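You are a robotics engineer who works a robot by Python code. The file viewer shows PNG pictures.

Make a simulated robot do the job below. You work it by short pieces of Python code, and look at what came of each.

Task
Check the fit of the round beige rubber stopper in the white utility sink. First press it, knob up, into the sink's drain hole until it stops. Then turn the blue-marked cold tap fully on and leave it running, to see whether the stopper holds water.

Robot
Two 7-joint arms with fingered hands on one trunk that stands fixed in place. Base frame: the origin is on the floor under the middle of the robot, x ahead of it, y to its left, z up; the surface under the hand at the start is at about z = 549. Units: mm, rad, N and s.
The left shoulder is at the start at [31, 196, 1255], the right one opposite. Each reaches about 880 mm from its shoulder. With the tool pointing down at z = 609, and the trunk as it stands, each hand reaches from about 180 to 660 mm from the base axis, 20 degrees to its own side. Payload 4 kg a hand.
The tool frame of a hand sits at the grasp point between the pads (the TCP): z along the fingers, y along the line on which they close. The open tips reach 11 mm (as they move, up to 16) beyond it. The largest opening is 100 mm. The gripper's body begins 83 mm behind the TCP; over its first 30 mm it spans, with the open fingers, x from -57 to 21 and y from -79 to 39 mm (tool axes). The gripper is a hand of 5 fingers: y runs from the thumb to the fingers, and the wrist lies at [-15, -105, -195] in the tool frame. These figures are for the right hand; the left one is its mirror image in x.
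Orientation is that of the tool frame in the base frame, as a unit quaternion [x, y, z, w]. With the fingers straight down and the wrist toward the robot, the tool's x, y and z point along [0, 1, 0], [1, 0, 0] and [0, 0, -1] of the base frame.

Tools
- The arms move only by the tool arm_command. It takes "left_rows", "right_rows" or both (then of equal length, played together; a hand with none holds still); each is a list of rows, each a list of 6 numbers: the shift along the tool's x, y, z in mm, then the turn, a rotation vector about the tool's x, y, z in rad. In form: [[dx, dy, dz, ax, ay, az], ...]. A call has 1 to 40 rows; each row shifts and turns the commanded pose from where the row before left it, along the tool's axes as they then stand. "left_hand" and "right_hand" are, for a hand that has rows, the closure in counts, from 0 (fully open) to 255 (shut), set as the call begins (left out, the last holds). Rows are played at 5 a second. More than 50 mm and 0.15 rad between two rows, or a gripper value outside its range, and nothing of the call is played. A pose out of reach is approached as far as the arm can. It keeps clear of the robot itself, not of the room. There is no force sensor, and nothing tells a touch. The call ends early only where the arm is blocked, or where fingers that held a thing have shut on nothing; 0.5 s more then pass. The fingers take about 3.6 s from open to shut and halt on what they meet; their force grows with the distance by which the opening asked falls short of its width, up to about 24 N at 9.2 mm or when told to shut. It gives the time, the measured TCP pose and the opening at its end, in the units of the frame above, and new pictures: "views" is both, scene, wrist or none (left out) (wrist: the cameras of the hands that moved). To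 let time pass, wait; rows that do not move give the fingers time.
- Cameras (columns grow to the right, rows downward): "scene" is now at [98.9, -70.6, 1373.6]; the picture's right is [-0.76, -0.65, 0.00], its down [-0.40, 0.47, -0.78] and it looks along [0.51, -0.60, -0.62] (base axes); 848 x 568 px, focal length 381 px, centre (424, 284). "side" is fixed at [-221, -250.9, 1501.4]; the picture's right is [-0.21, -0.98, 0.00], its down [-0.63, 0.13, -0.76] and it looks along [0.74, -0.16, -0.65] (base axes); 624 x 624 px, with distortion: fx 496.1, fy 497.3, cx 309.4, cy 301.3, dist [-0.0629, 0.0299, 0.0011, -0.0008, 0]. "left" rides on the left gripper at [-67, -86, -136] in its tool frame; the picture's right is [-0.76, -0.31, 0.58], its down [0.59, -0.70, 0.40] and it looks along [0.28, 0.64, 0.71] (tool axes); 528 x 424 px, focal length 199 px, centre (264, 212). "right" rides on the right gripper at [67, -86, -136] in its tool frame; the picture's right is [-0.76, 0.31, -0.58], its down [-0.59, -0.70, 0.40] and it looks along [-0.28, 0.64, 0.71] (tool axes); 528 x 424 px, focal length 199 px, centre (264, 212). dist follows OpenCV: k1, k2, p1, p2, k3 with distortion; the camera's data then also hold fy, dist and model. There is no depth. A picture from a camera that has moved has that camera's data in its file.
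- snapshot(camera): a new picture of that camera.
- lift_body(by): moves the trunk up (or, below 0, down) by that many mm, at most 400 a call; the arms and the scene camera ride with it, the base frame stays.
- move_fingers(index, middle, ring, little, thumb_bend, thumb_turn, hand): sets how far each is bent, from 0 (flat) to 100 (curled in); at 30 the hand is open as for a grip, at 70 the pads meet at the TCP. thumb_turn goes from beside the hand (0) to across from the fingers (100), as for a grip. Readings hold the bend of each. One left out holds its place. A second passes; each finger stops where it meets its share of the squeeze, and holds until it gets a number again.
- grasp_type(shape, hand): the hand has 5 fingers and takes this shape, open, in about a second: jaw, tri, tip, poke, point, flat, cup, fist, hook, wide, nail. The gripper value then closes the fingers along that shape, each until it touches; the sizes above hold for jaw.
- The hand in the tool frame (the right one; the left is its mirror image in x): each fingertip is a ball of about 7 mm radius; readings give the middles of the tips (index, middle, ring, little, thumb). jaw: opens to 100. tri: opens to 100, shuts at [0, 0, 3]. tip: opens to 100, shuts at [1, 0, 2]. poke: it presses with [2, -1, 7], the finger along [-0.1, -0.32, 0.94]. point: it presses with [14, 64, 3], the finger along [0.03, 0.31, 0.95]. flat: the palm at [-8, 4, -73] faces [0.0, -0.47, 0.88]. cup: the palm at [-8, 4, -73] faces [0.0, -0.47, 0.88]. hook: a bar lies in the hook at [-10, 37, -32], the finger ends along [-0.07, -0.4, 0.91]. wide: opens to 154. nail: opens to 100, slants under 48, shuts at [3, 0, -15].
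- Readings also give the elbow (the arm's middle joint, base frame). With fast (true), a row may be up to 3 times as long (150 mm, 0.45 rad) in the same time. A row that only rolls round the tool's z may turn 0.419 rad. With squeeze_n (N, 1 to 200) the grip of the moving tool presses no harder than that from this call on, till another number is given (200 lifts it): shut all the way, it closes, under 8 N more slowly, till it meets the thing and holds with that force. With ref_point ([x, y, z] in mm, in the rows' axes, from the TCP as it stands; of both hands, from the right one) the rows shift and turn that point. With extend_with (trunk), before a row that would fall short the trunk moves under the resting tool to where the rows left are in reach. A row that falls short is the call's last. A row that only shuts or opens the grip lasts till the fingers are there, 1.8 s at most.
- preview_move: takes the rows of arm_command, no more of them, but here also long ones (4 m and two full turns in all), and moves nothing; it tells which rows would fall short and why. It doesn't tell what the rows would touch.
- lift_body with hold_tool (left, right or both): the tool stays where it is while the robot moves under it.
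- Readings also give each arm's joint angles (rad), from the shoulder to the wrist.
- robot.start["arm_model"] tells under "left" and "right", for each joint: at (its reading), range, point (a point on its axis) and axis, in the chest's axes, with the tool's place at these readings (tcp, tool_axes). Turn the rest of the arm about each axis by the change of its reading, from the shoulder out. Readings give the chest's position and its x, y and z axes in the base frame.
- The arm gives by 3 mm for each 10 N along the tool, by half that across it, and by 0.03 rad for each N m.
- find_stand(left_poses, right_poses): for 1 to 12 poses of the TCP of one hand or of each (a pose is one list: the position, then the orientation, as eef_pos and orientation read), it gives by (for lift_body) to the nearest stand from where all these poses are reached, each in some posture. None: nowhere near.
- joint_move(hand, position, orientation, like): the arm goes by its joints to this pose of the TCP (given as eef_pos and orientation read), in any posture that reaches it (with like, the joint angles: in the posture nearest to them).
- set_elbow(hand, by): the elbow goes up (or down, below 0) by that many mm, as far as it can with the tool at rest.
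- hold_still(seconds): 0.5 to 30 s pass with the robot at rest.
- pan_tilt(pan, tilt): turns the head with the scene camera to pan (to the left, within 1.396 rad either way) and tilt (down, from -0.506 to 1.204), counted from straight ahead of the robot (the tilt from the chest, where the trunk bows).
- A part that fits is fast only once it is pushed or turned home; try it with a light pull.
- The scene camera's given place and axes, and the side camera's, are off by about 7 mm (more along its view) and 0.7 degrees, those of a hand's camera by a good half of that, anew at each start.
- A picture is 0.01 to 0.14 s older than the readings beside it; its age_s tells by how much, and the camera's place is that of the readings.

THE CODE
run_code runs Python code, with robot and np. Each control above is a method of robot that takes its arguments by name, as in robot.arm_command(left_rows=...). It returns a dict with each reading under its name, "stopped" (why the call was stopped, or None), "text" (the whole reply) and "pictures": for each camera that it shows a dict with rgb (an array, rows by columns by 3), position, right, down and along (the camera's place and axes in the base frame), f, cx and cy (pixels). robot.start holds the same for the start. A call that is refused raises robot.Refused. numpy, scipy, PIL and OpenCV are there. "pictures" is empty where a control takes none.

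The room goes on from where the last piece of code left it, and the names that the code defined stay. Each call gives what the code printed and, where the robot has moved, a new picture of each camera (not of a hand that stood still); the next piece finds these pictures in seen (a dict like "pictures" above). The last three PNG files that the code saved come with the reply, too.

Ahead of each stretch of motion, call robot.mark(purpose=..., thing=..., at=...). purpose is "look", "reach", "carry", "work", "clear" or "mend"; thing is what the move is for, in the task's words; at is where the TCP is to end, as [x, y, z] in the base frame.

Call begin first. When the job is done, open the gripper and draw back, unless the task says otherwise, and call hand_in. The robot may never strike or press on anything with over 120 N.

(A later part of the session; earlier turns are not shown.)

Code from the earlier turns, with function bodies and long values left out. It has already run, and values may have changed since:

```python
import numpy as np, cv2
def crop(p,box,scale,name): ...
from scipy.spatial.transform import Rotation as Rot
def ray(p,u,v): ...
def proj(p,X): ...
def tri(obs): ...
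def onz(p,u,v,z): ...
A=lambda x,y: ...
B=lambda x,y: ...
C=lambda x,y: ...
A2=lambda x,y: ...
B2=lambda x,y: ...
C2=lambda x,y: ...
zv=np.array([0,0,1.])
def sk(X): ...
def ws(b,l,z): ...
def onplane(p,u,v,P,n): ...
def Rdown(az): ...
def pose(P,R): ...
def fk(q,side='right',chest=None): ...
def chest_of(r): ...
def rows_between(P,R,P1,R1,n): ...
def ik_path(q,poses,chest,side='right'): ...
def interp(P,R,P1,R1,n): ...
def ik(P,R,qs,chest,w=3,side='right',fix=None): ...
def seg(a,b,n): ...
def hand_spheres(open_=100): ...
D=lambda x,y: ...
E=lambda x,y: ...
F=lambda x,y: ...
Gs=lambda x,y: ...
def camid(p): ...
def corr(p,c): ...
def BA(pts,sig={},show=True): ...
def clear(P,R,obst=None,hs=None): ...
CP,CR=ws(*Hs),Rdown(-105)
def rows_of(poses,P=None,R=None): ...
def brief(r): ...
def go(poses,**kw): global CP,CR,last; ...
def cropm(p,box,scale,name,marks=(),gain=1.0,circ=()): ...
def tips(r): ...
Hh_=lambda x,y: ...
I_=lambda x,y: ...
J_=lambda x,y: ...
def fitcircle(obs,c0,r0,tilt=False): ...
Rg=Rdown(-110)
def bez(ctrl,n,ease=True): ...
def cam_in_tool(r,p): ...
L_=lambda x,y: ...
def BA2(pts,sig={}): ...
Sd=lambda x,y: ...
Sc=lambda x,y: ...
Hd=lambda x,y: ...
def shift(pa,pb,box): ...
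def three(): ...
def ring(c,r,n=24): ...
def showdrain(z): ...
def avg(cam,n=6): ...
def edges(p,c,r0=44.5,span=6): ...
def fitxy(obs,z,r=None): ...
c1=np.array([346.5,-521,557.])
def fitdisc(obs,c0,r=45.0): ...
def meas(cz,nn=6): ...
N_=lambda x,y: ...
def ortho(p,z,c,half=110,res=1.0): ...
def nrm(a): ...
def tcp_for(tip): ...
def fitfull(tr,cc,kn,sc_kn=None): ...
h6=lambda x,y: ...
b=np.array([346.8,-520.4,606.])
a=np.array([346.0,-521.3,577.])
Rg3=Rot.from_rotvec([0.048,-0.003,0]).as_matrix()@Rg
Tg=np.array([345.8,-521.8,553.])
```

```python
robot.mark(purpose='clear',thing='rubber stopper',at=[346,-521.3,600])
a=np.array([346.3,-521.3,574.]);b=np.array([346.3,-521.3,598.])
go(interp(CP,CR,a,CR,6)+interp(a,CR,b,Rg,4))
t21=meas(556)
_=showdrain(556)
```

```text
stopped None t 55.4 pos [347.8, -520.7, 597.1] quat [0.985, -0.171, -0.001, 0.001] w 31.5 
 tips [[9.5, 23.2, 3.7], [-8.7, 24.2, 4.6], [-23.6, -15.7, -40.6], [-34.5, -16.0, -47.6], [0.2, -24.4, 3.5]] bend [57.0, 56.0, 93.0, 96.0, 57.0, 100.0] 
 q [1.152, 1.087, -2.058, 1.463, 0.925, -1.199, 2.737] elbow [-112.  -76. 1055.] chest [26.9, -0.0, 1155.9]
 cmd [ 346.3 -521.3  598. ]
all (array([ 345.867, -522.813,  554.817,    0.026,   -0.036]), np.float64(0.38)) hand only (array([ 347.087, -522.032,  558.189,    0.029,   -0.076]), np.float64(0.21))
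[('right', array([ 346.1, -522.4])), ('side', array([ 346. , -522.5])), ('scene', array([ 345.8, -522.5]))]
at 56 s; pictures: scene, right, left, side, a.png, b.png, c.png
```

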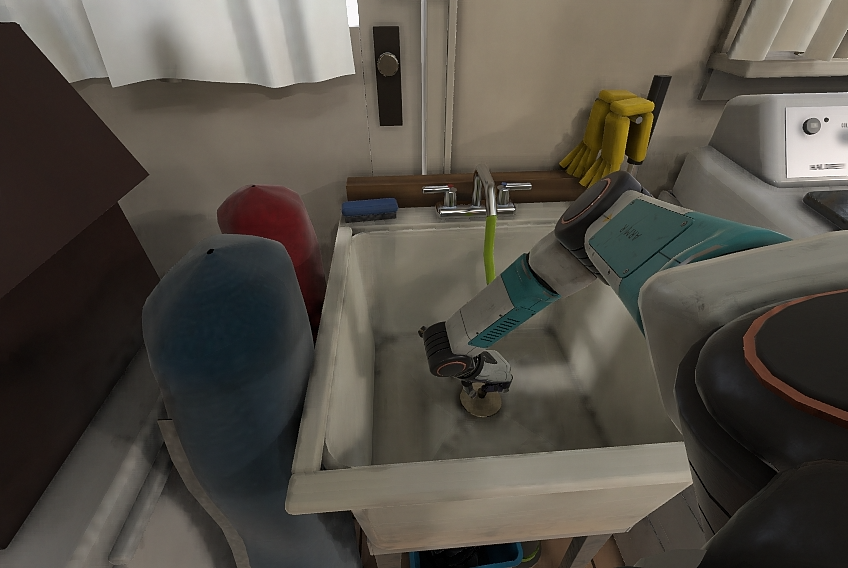

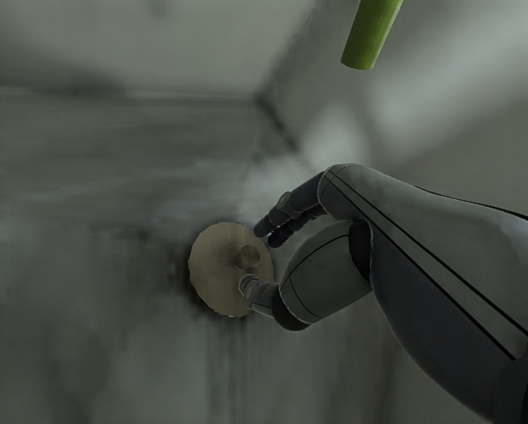

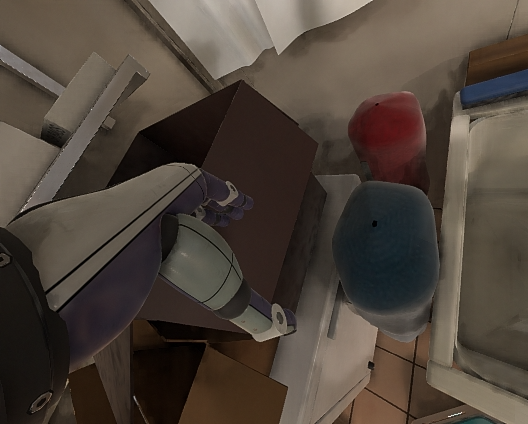

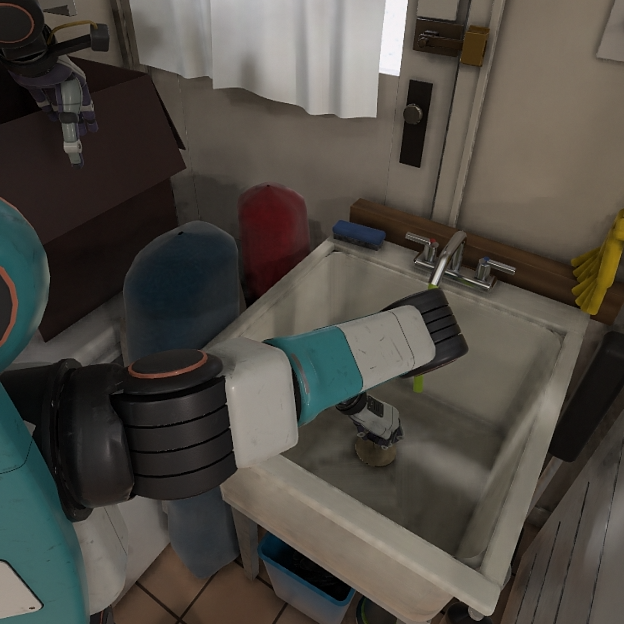

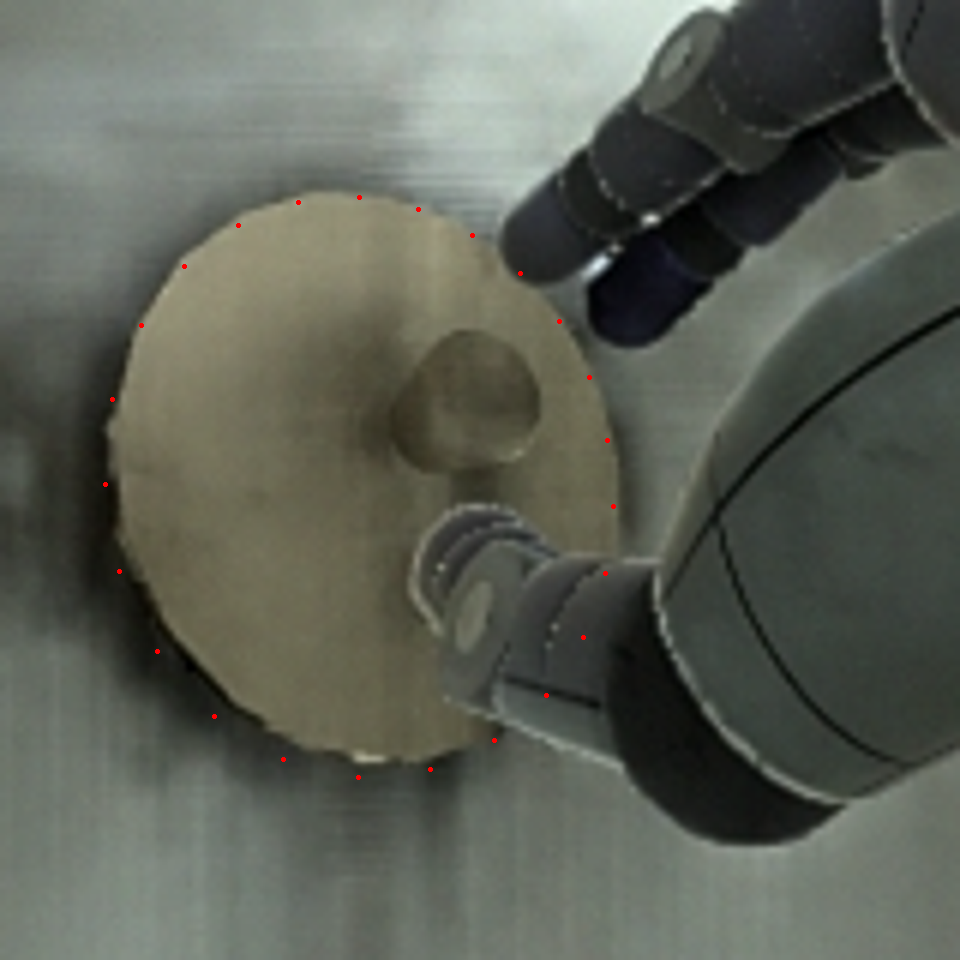

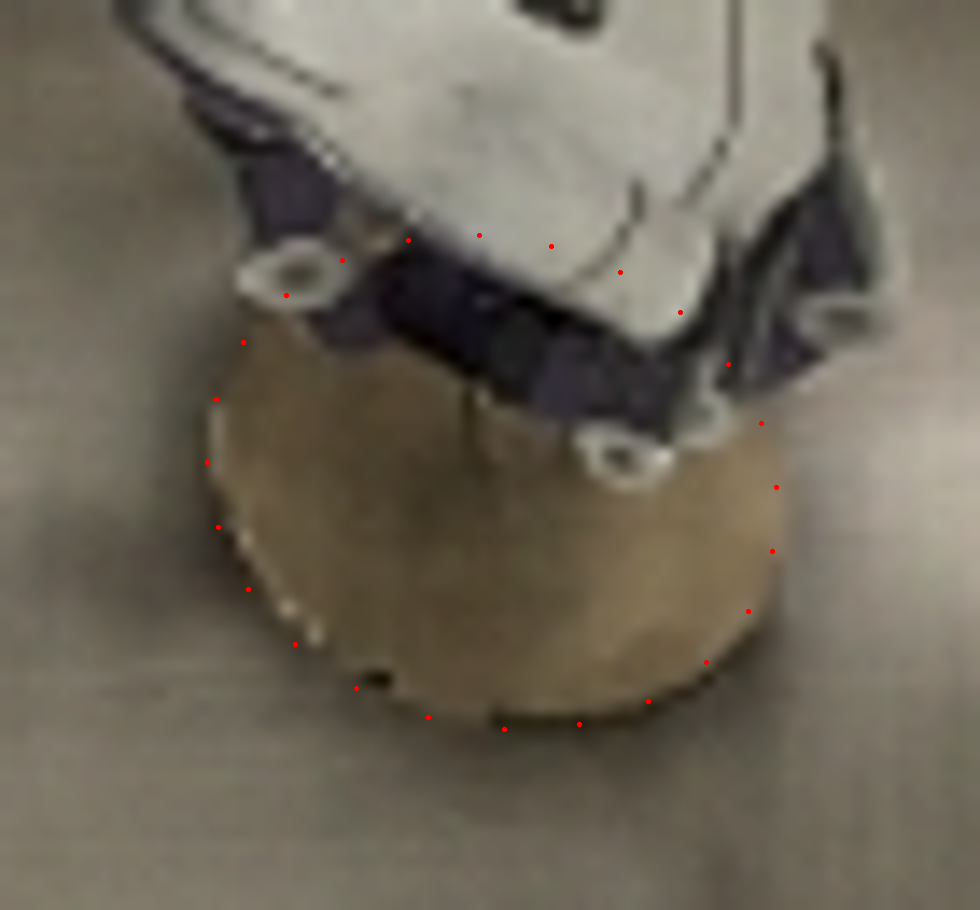

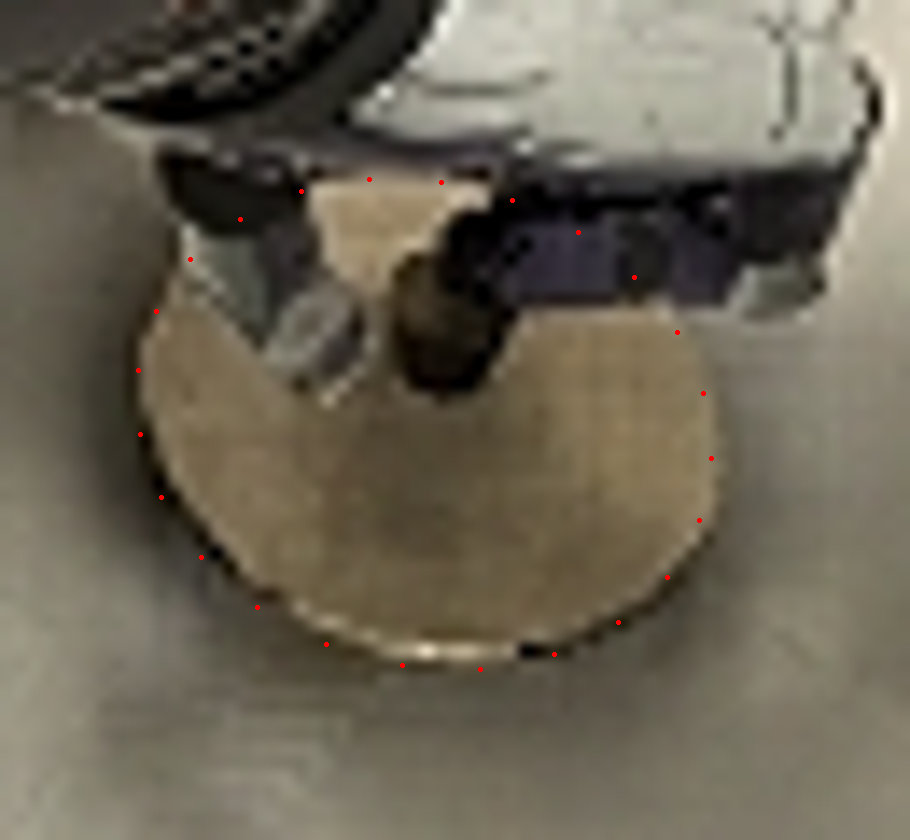

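```python
robot.mark(purpose='mend',thing='rubber stopper',at=[346.4,-520.6,578])
a=np.array([346.0,-522.6,579.])
print([clear(np.array([346,-521,z]),Rg,hs=hand_spheres(15)) for z in (610,630,650)])
go([(p,Rg) for p in bez([CP,a],5)])
go([(a,Rg)]*4,right_hand=255,squeeze_n=10)
t22=meas(556.3)
print(fitfull(t22,c1,None))
_=showdrain(556)
```

```text
[(38, 101), (34, 103), (35, 106)]
stopped None t 57.0 pos [346.0, -523.8, 578.1] quat [0.985, -0.171, -0.001, 0.001] w 31.5 
 tips [[9.5, 23.2, 3.7], [-8.7, 24.2, 4.6], [-23.6, -15.7, -40.6], [-34.5, -16.0, -47.6], [0.2, -24.4, 3.5]] bend [57.0, 56.0, 93.0, 96.0, 57.0, 100.0] 
 q [1.107, 1.045, -2.051, 1.389, 0.93, -1.157, 2.737] elbow [-111.  -70. 1037.] chest [26.8, -0.1, 1155.9]
 cmd [ 346.  -522.6  579. ]
stopped None t 59.3 pos [345.8, -523.6, 577.8] quat [0.985, -0.171, -0.002, 0.001] w 11.8 
 tips [[8.8, 13.9, 3.1], [-9.1, 7.8, 3.2], [-23.8, -19.9, -50.9], [-31.7, -18.0, -61.3], [-0.5, -12.6, 1.1]] bend [65.0, 69.0, 100.0, 100.0, 65.0, 100.0] 
 q [1.105, 1.044, -2.051, 1.389, 0.93, -1.157, 2.737] elbow [-111.  -70. 1037.] chest [26.9, -0.1, 1155.9]
 cmd [ 346.  -522.6  579. ]
all (array([ 345.978, -522.898,  555.943,    0.049,    0.019]), np.float64(0.25)) hand only (array([ 346.459, -522.735,  557.205,    0.068,    0.003]), np.float64(0.17))
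[('right', array([ 346.3, -522.7])), ('side', array([ 346.3, -522.8])), ('scene', array([ 347. , -522.2]))]
[ 346.486 -522.771  556.878    0.053    0.009]
at 59 s; pictures: scene, right, side, a.png, b.png, c.png
```

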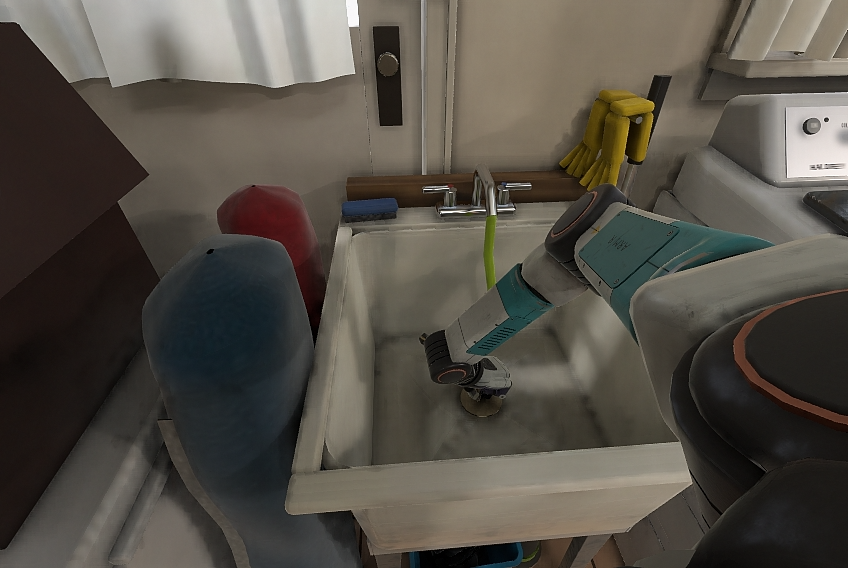

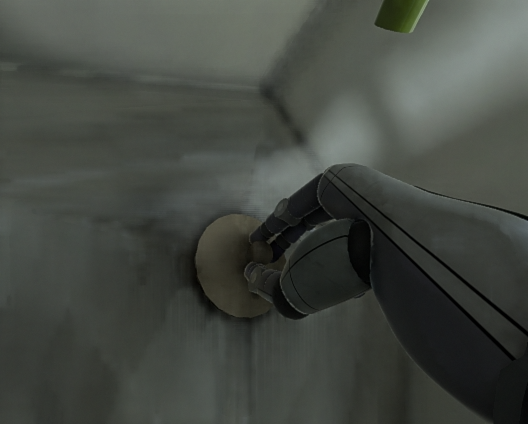

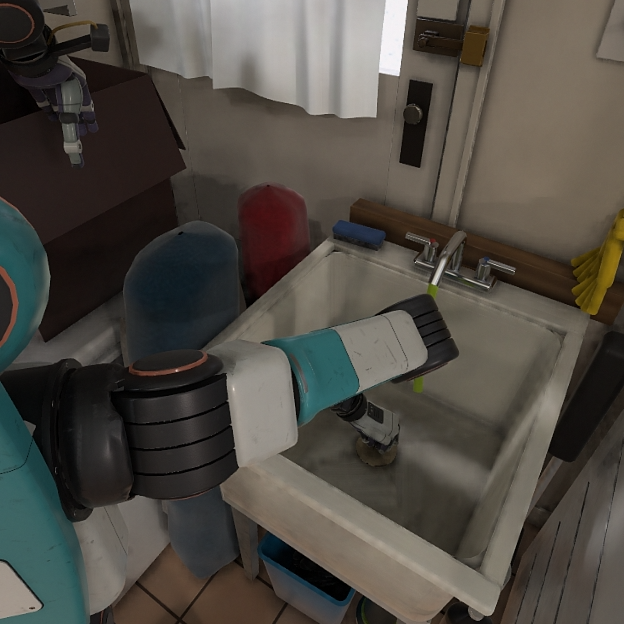

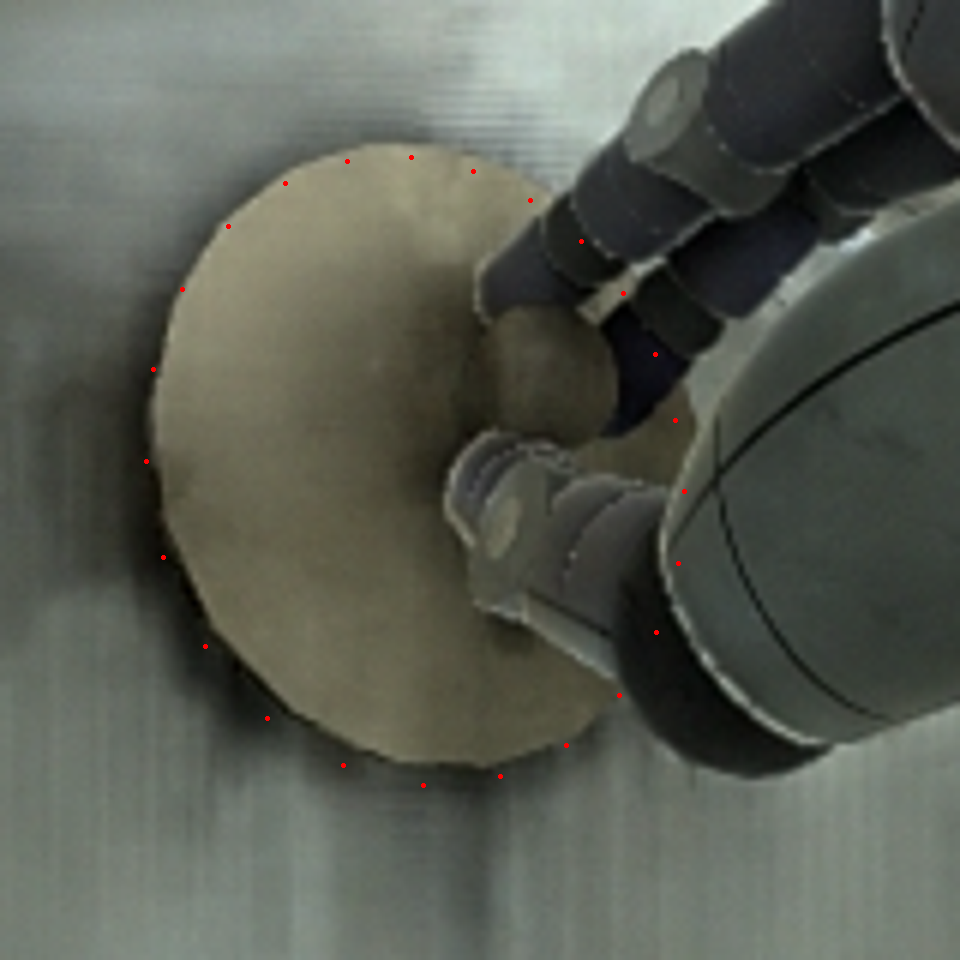

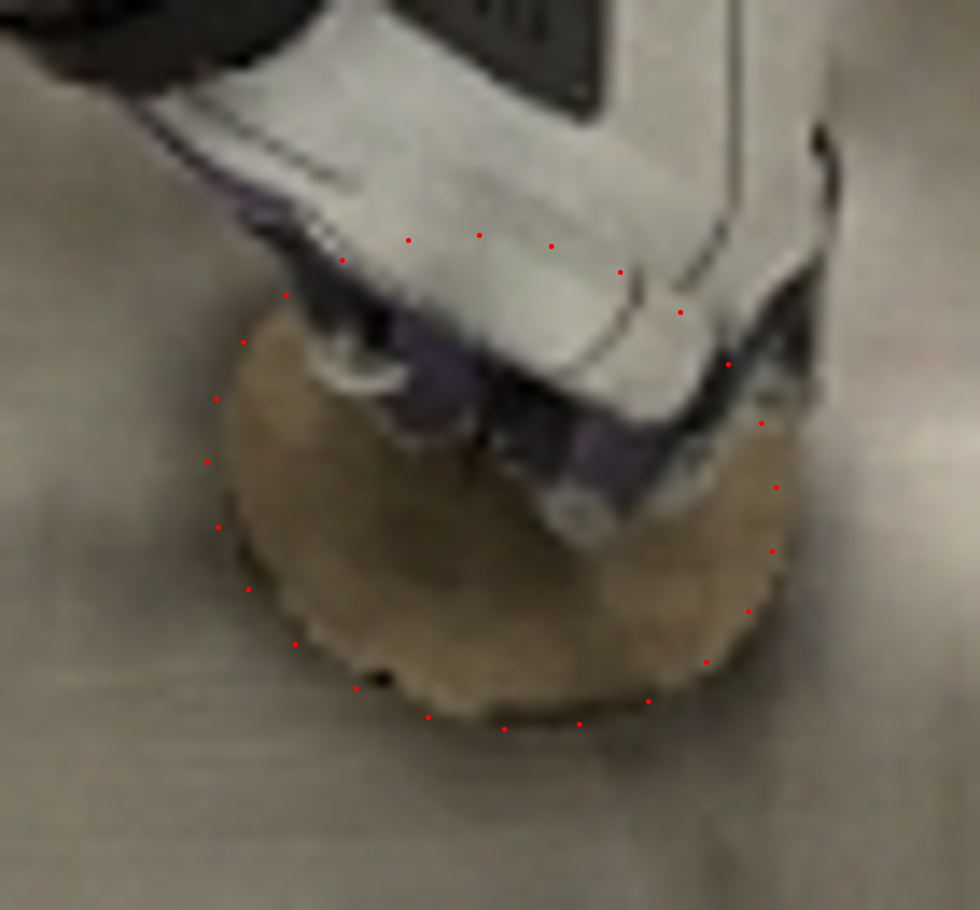

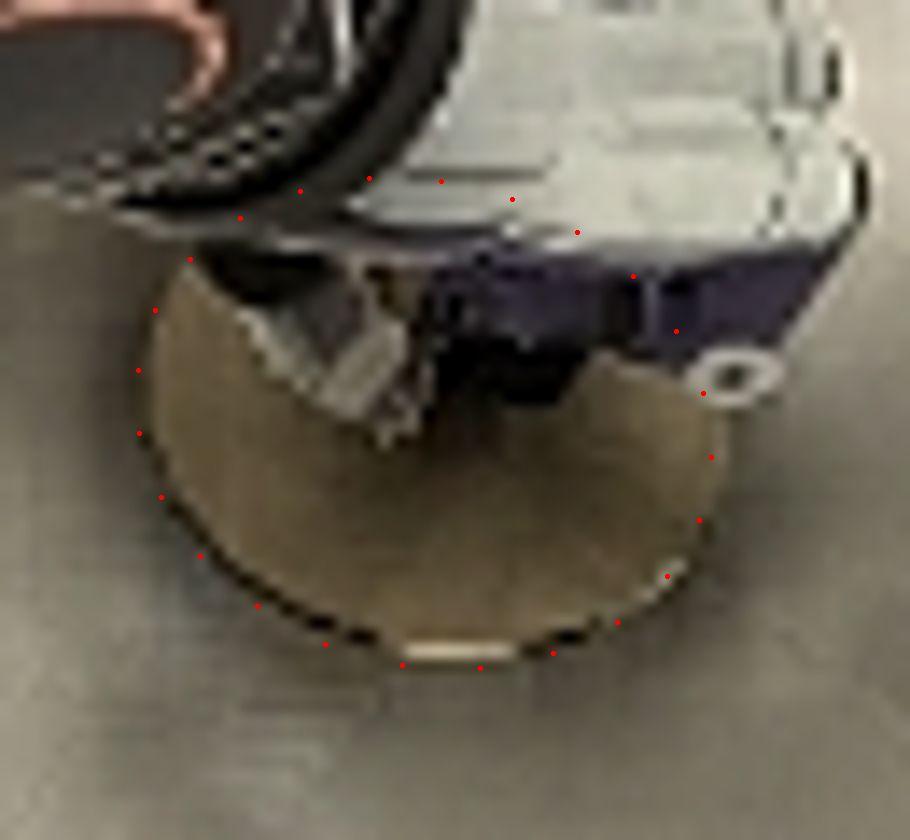

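```python
Rg4=Rot.from_rotvec(np.cross([0.045,0.0,1],zv)).as_matrix()@Rg
up=np.array([345.2,-521.0,640.])
pp_=bez([CP,up],7);rr_=interp(CP,CR,up,Rg4,7)
go([(p,r_[1]) for p,r_ in zip(pp_,rr_)])
t23=meas(618)
m=ring([346.4,-520.8,552],21.1)
cropm(t23[0],(150,190,330,350),6,'a.png',m,2);cropm(t23[1],(340,400,420,480),12,'b.png',m,2);cropm(t23[2],(450,355,520,430),13,'c.png',m,2)
```

```text
stopped None t 61.1 pos [345.2, -522.0, 638.7] quat [0.985, -0.171, 0.019, -0.003] w 11.8 
 tips [[8.8, 13.9, 3.1], [-9.1, 7.8, 3.2], [-23.2, -19.9, -54.3], [-32.6, -18.5, -63.3], [-0.5, -12.6, 1.1]] bend [65.0, 69.0, 100.0, 100.0, 65.0, 100.0] 
 q [1.23, 1.204, -2.051, 1.628, 0.876, -1.262, 2.756] elbow [-113. -112. 1081.] chest [26.9, -0.1, 1155.9]
 cmd [ 345.2 -521.   640. ]
all (array([ 344.564, -521.235,  618.249,    0.024,   -0.037]), np.float64(0.25)) hand only (array([ 344.083, -521.834,  615.782,    0.012,    0.001]), np.float64(0.16))
[('right', array([ 344.4, -521.2])), ('side', array([ 346.2, -522.2])), ('scene', array([ 345. , -521.2]))]
at 61 s; pictures: scene, right, side, a.png, b.png, c.png
```

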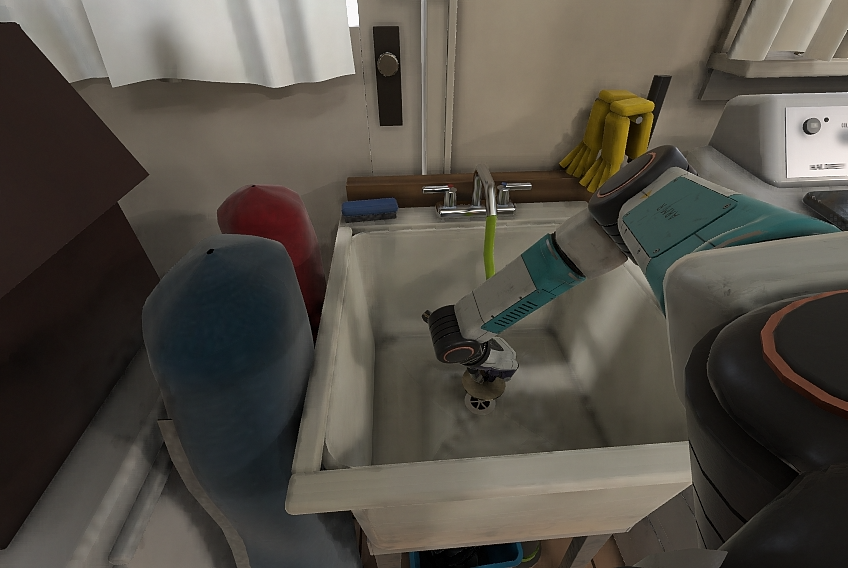

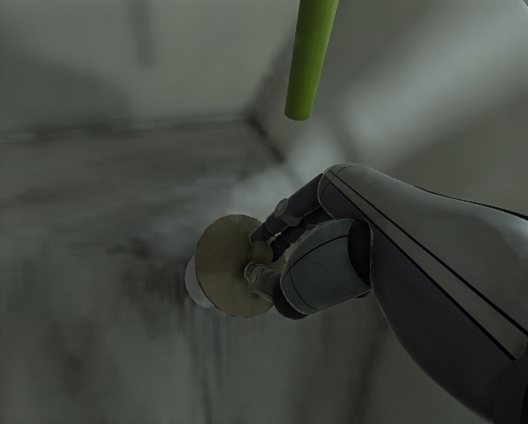

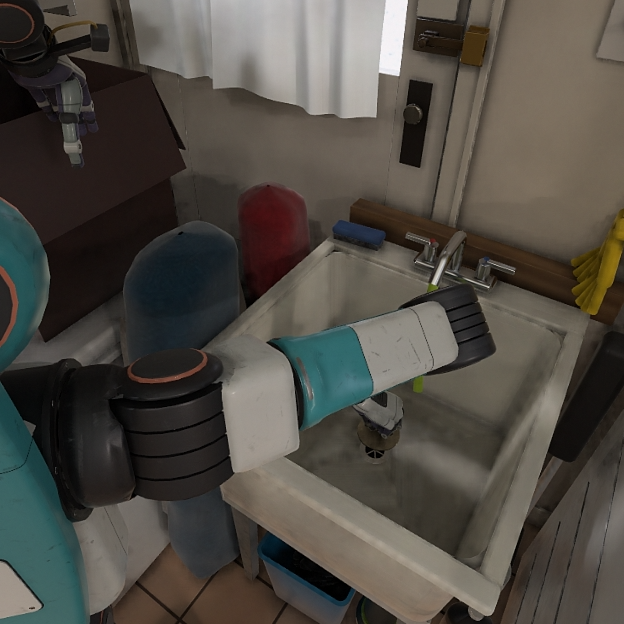

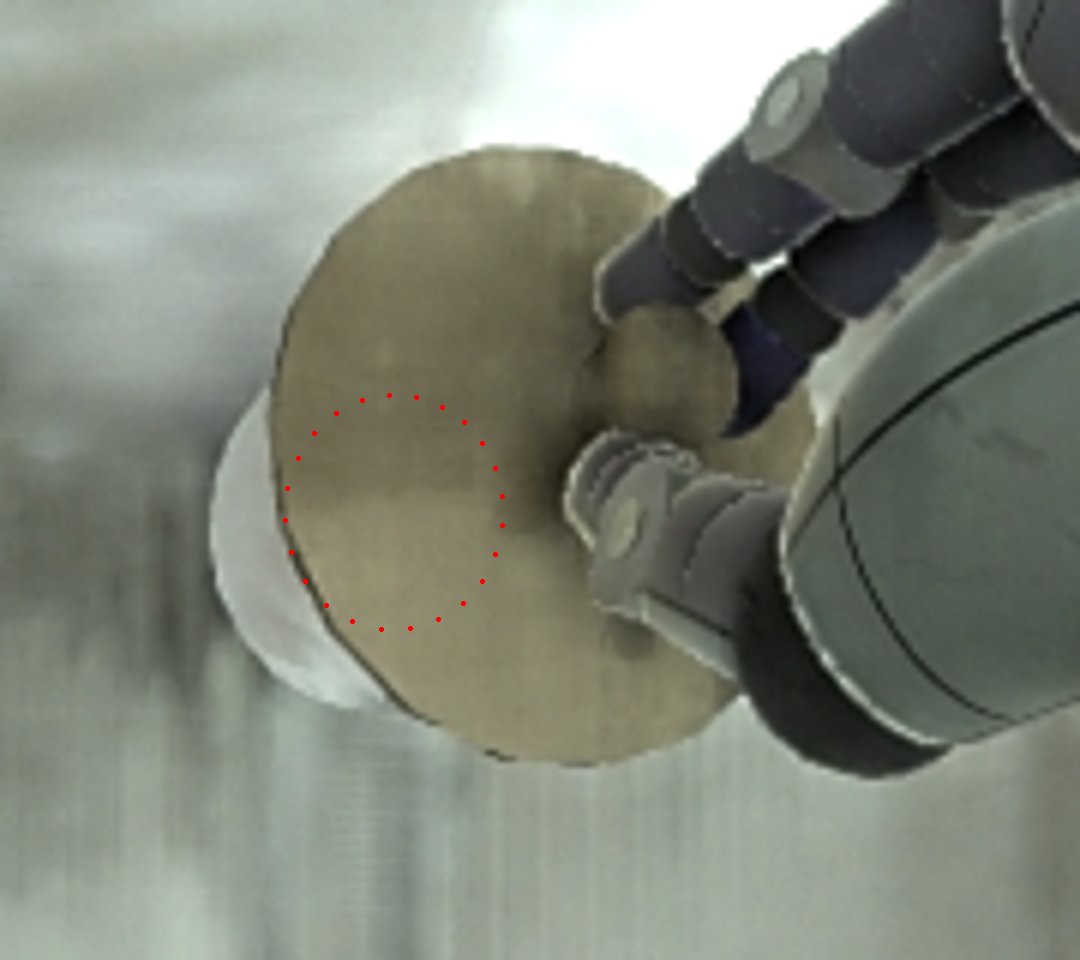

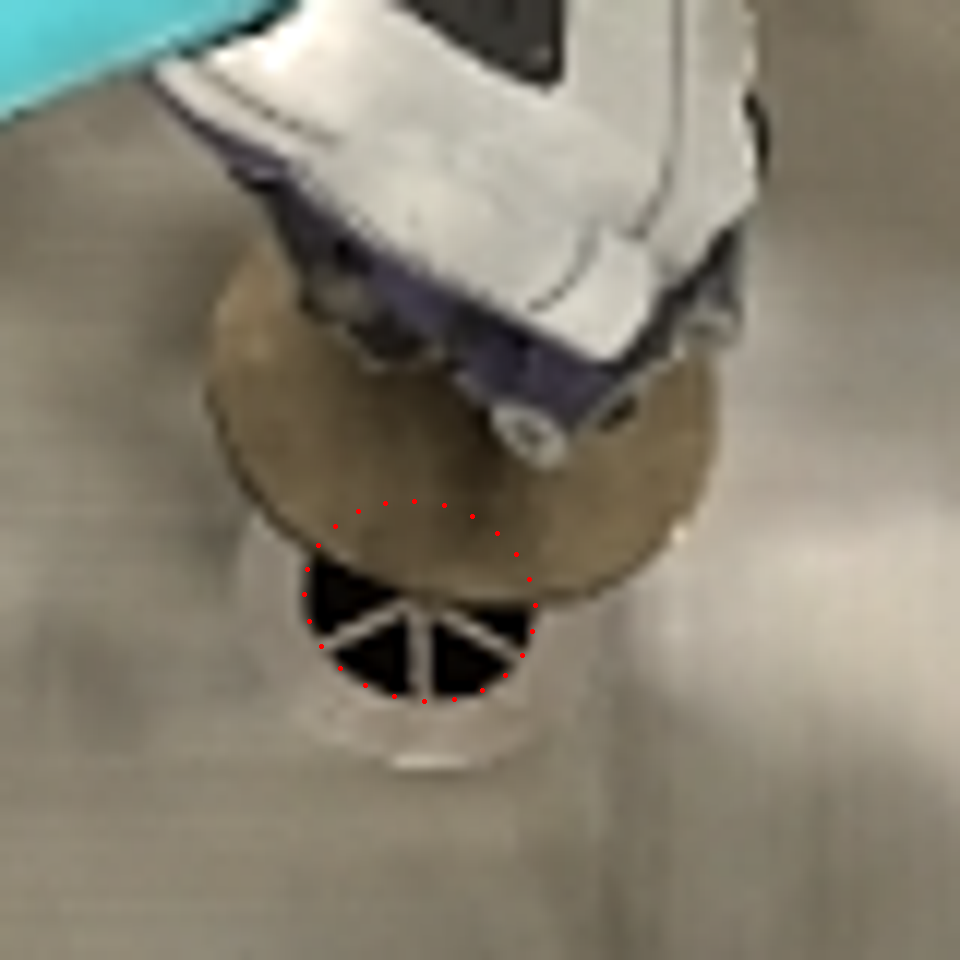

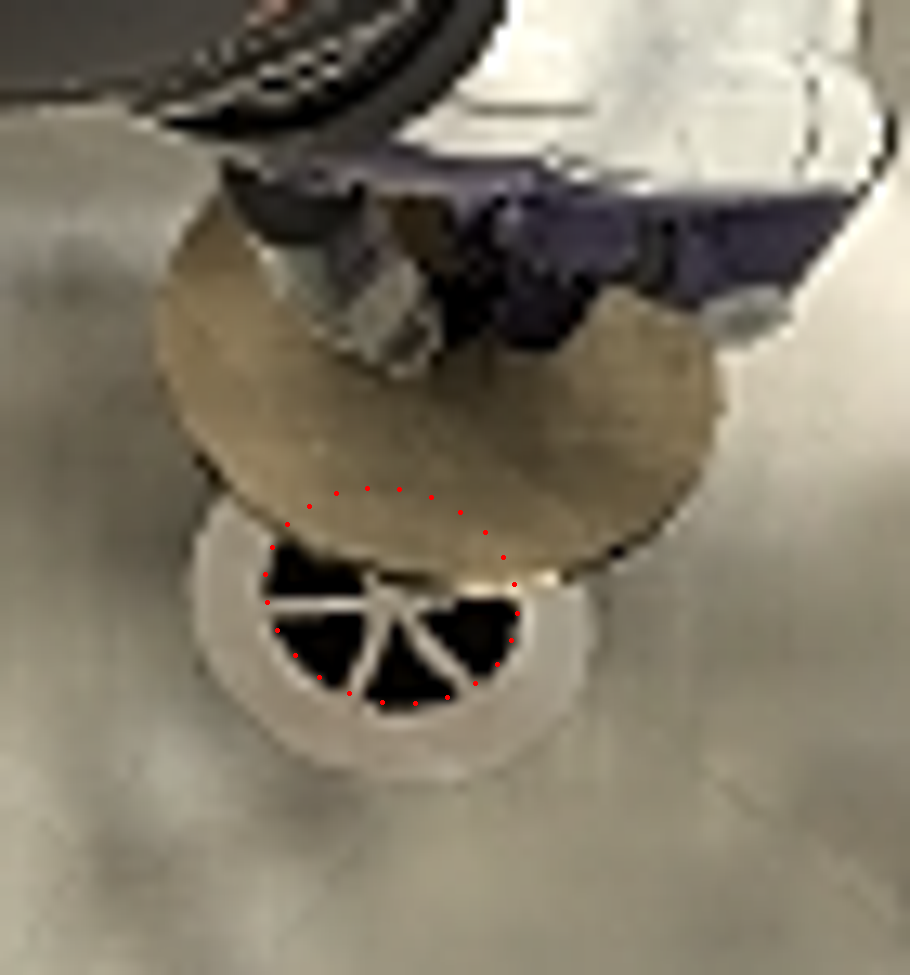

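```python
robot.mark(purpose='carry',thing='rubber stopper',at=[347,-520.3,578])
a=np.array([347.1,-520.2,582.])
go([(p,Rg4) for p in bez([CP,a+[0,0,20],a],8)])
t24=meas(558.5)
print(fitfull(t24,np.array([346.4,-520.6,558.5]),None))
```

```text
stopped None t 63.2 pos [348.6, -520.8, 581.4] quat [0.985, -0.172, 0.019, -0.003] w 10.2 
 tips [[9.0, 12.8, 4.2], [-9.1, 7.8, 3.2], [-23.4, -19.0, -55.2], [-31.3, -17.8, -62.9], [0.2, -13.0, 3.2]] bend [65.0, 69.0, 100.0, 100.0, 66.0, 100.0] 
 q [1.117, 1.061, -2.066, 1.424, 0.894, -1.138, 2.791] elbow [-111.  -76. 1043.] chest [26.1, -0.3, 1156.5]
 cmd [ 347.1 -520.2  582. ]
all (array([ 347.834, -520.206,  559.626,    0.033,    0.025]), np.float64(0.31)) hand only (array([ 348.251, -519.837,  559.674,   -0.005,    0.043]), np.float64(0.28))
[('right', array([ 347.9, -520.4])), ('side', array([ 348.5, -520.8])), ('scene', array([ 349.3, -520.9]))]
[ 348.037 -520.56   560.175    0.026    0.029]
at 63 s; pictures: scene, right, side
```

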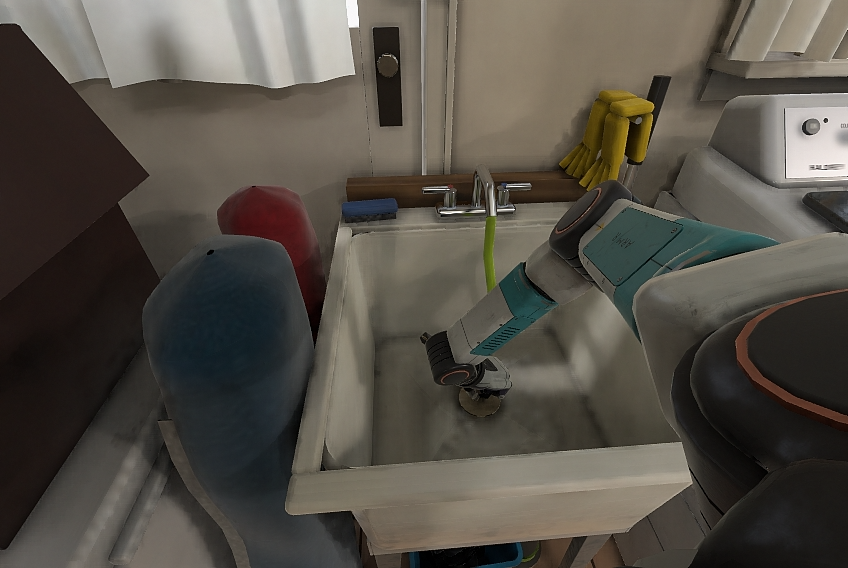

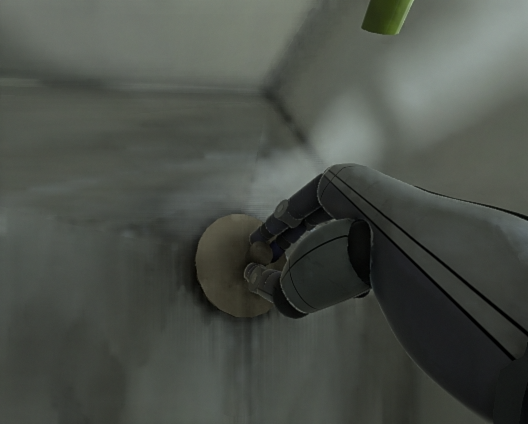

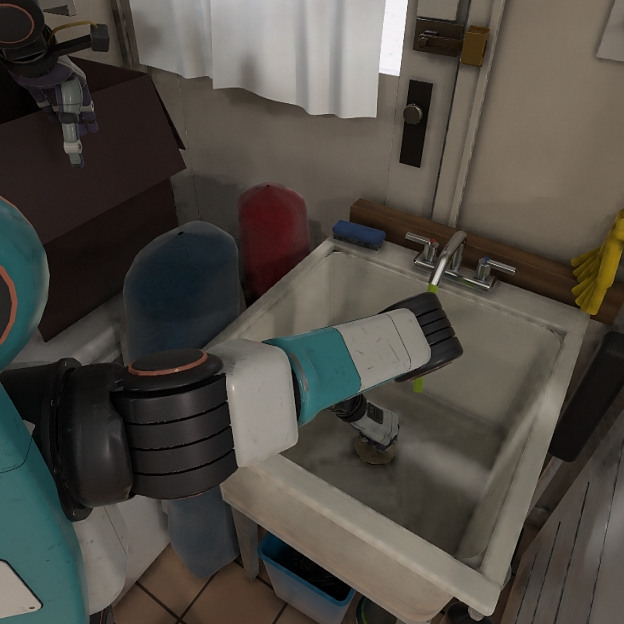

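```python
robot.mark(purpose='work',thing='rubber stopper',at=[346,-520.3,576])
a=CP+[-1.4,0,-2.5];b=a+[0,0,-6.5]
go(interp(CP,CR,a,CR,2)+interp(a,CR,b,CR,4)+[(b,CR)])
t25=meas(556)
print(fitfull(t25,c1,None))
_=showdrain(556)
```

```text
stopped None t 65.0 pos [347.1, -520.2, 575.6] quat [0.985, -0.172, 0.02, -0.003] w 8.0 
 tips [[8.3, 13.4, 3.2], [-8.9, 5.8, 3.4], [-23.4, -19.0, -55.2], [-31.3, -17.8, -62.9], [-0.9, -11.6, 3.6]] bend [65.0, 71.0, 100.0, 100.0, 66.0, 100.0] 
 q [1.098, 1.047, -2.063, 1.405, 0.89, -1.126, 2.798] elbow [-113.  -73. 1038.] chest [25.1, 0.7, 1157.0]
 cmd [ 345.7 -520.2  573. ]
all (array([ 346.581, -520.609,  556.185,    0.022,    0.038]), np.float64(0.26)) hand only (array([ 346.736, -520.685,  555.443,   -0.007,    0.056]), np.float64(0.19))
[('right', array([ 347. , -520.7])), ('side', array([ 347. , -520.4])), ('scene', array([ 346.9, -519.7]))]
[ 347.055 -520.625  556.542    0.022    0.037]
at 65 s; pictures: scene, right, side, a.png, b.png, c.png
```

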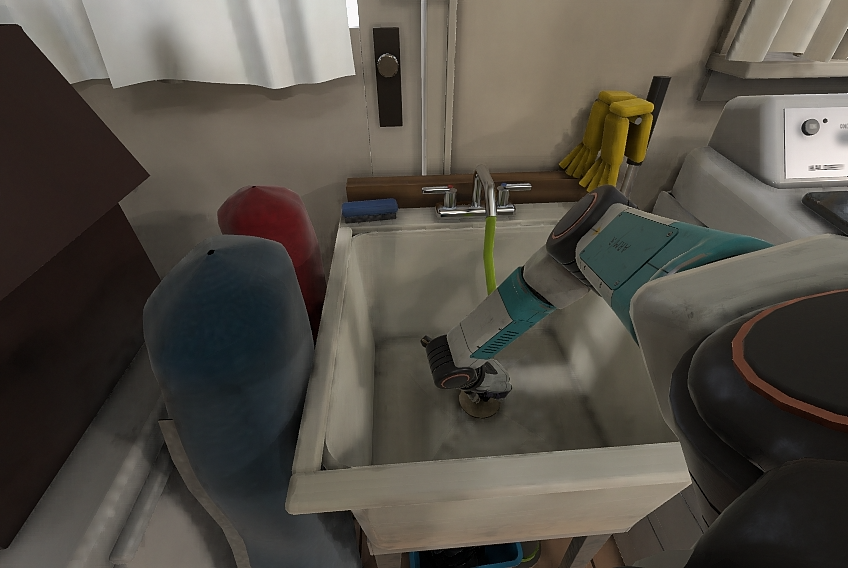

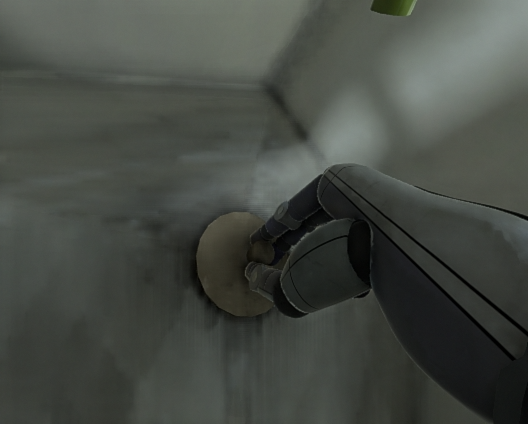

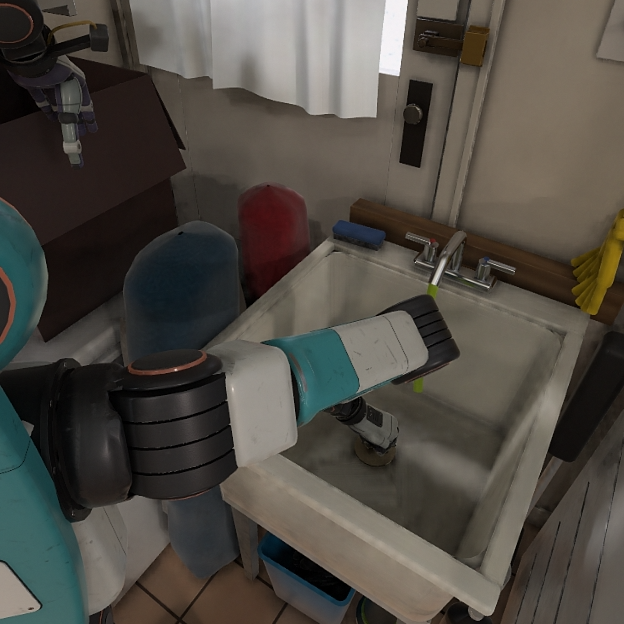

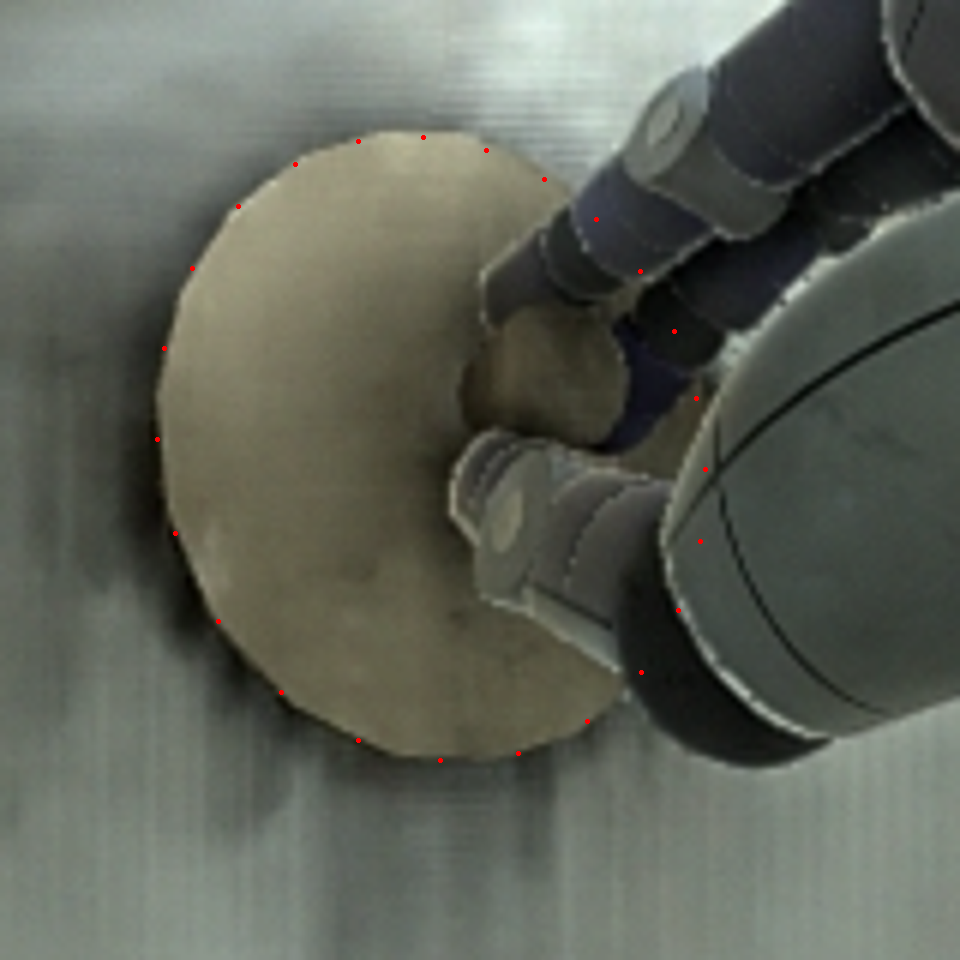

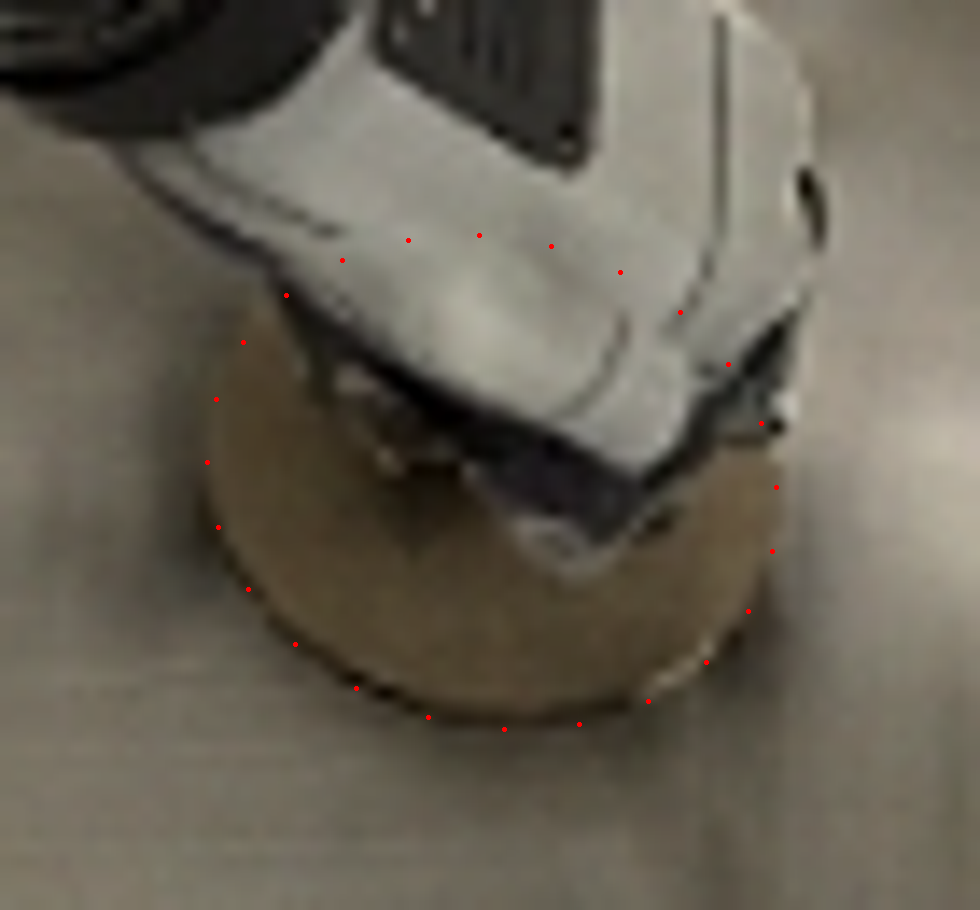

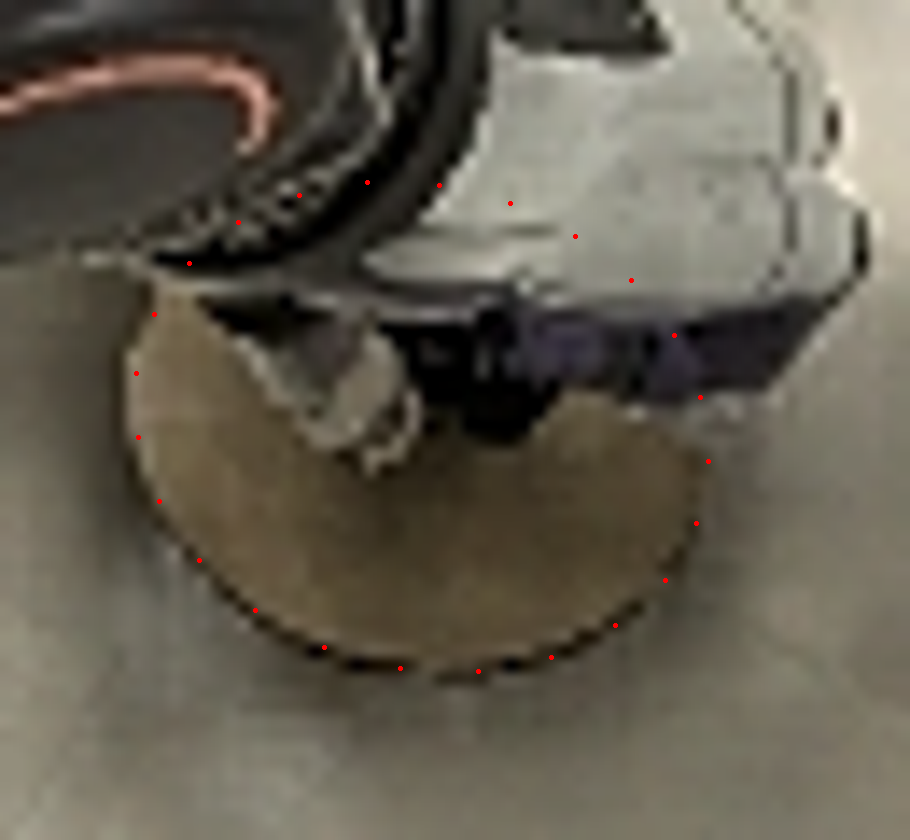

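```python
a=CP+[0.3,0,3.5]
go(interp(CP,CR,a,CR,3),right_hand=172,squeeze_n=200)
Rg5=Rot.from_rotvec([0.045,-0.005,0]).as_matrix()@Rg
b=np.array([346.0,-520.0,572.]);c=np.array([345.8,-519.8,558.])
go(interp(a,CR,b,Rg5,2)+interp(b,Rg5,c,Rg5,6)+[(c,Rg5)])
t26=meas(556)
print(fitfull(t26,c1,None))
robot.mark(purpose='clear',thing='rubber stopper',at=[346,-520,600])
d=np.array([346.0,-520.0,575.]);e=np.array([345.0,-519.0,602.])
go(interp(c,Rg5,d,Rg5,5)+interp(d,Rg5,e,Rg,4))
t27=meas(556)
print(fitfull(t27,c1,None))
_=showdrain(556)
```

```text
stopped None t 66.1 pos [347.0, -519.6, 575.9] quat [0.985, -0.171, 0.019, -0.004] w 24.0 
 tips [[7.9, 21.5, 3.4], [-8.4, 16.4, 3.5], [-22.7, -19.4, -50.3], [-32.1, -17.6, -59.4], [-0.1, -19.2, 2.7]] bend [58.0, 63.0, 99.0, 100.0, 60.0, 100.0] 
 q [1.1, 1.051, -2.061, 1.408, 0.892, -1.129, 2.794] elbow [-117.  -72. 1040.] chest [25.5, 0.2, 1156.9]
 cmd [ 346.  -520.2  576.5]
stopped None t 68.6 pos [347.3, -521.2, 569.7] quat [0.984, -0.175, 0.001, -0.022] w 34.0 
 tips [[8.8, 19.8, 3.0], [-8.4, 21.4, 2.0], [-22.7, -19.4, -50.3], [-31.4, -18.3, -60.6], [-0.6, -21.1, 1.3]] bend [61.0, 60.0, 99.0, 100.0, 56.0, 100.0] 
 q [1.082, 1.037, -2.04, 1.346, 0.963, -1.093, 2.702] elbow [-112.  -70. 1036.] chest [24.8, 2.8, 1157.1]
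 cmd [ 345.8 -519.8  558. ]
all (array([ 348.094, -522.249,  555.008,    0.026,    0.009]), np.float64(0.32)) hand only (array([ 348.75 , -522.082,  556.118,    0.031,   -0.008]), np.float64(0.11))
[('right', array([ 348.2, -522. ])), ('side', array([ 348.3, -521.5])), ('scene', array([ 348.2, -521.3]))]
[ 348.254 -521.847  555.714    0.029   -0.004]
stopped None t 70.9 pos [345.1, -519.9, 599.0] quat [0.985, -0.173, 0.0, -0.002] w 33.7 
 tips [[8.7, 23.5, 4.0], [-8.6, 23.1, 2.0], [-23.0, -15.7, -41.3], [-33.2, -16.3, -49.0], [-0.1, -24.7, 2.1]] bend [58.0, 57.0, 94.0, 96.0, 56.0, 100.0] 
 q [1.161, 1.091, -2.07, 1.475, 0.923, -1.197, 2.749] elbow [-111.  -77. 1059.] chest [26.4, -0.9, 1155.4]
 cmd [ 345. -519.  602.]
all (array([ 347.795, -521.086,  555.923,    0.091,   -0.   ]), np.float64(0.35)) hand only (array([ 348.869, -520.557,  558.096,    0.087,   -0.023]), np.float64(0.18))
[('right', array([ 347.7, -520.9])), ('side', array([ 348.8, -521.5])), ('scene', array([ 347.4, -521.3]))]
[ 347.569 -521.028  556.656    0.094   -0.007]
at 71 s; pictures: scene, right, side, a.png, b.png, c.png
```

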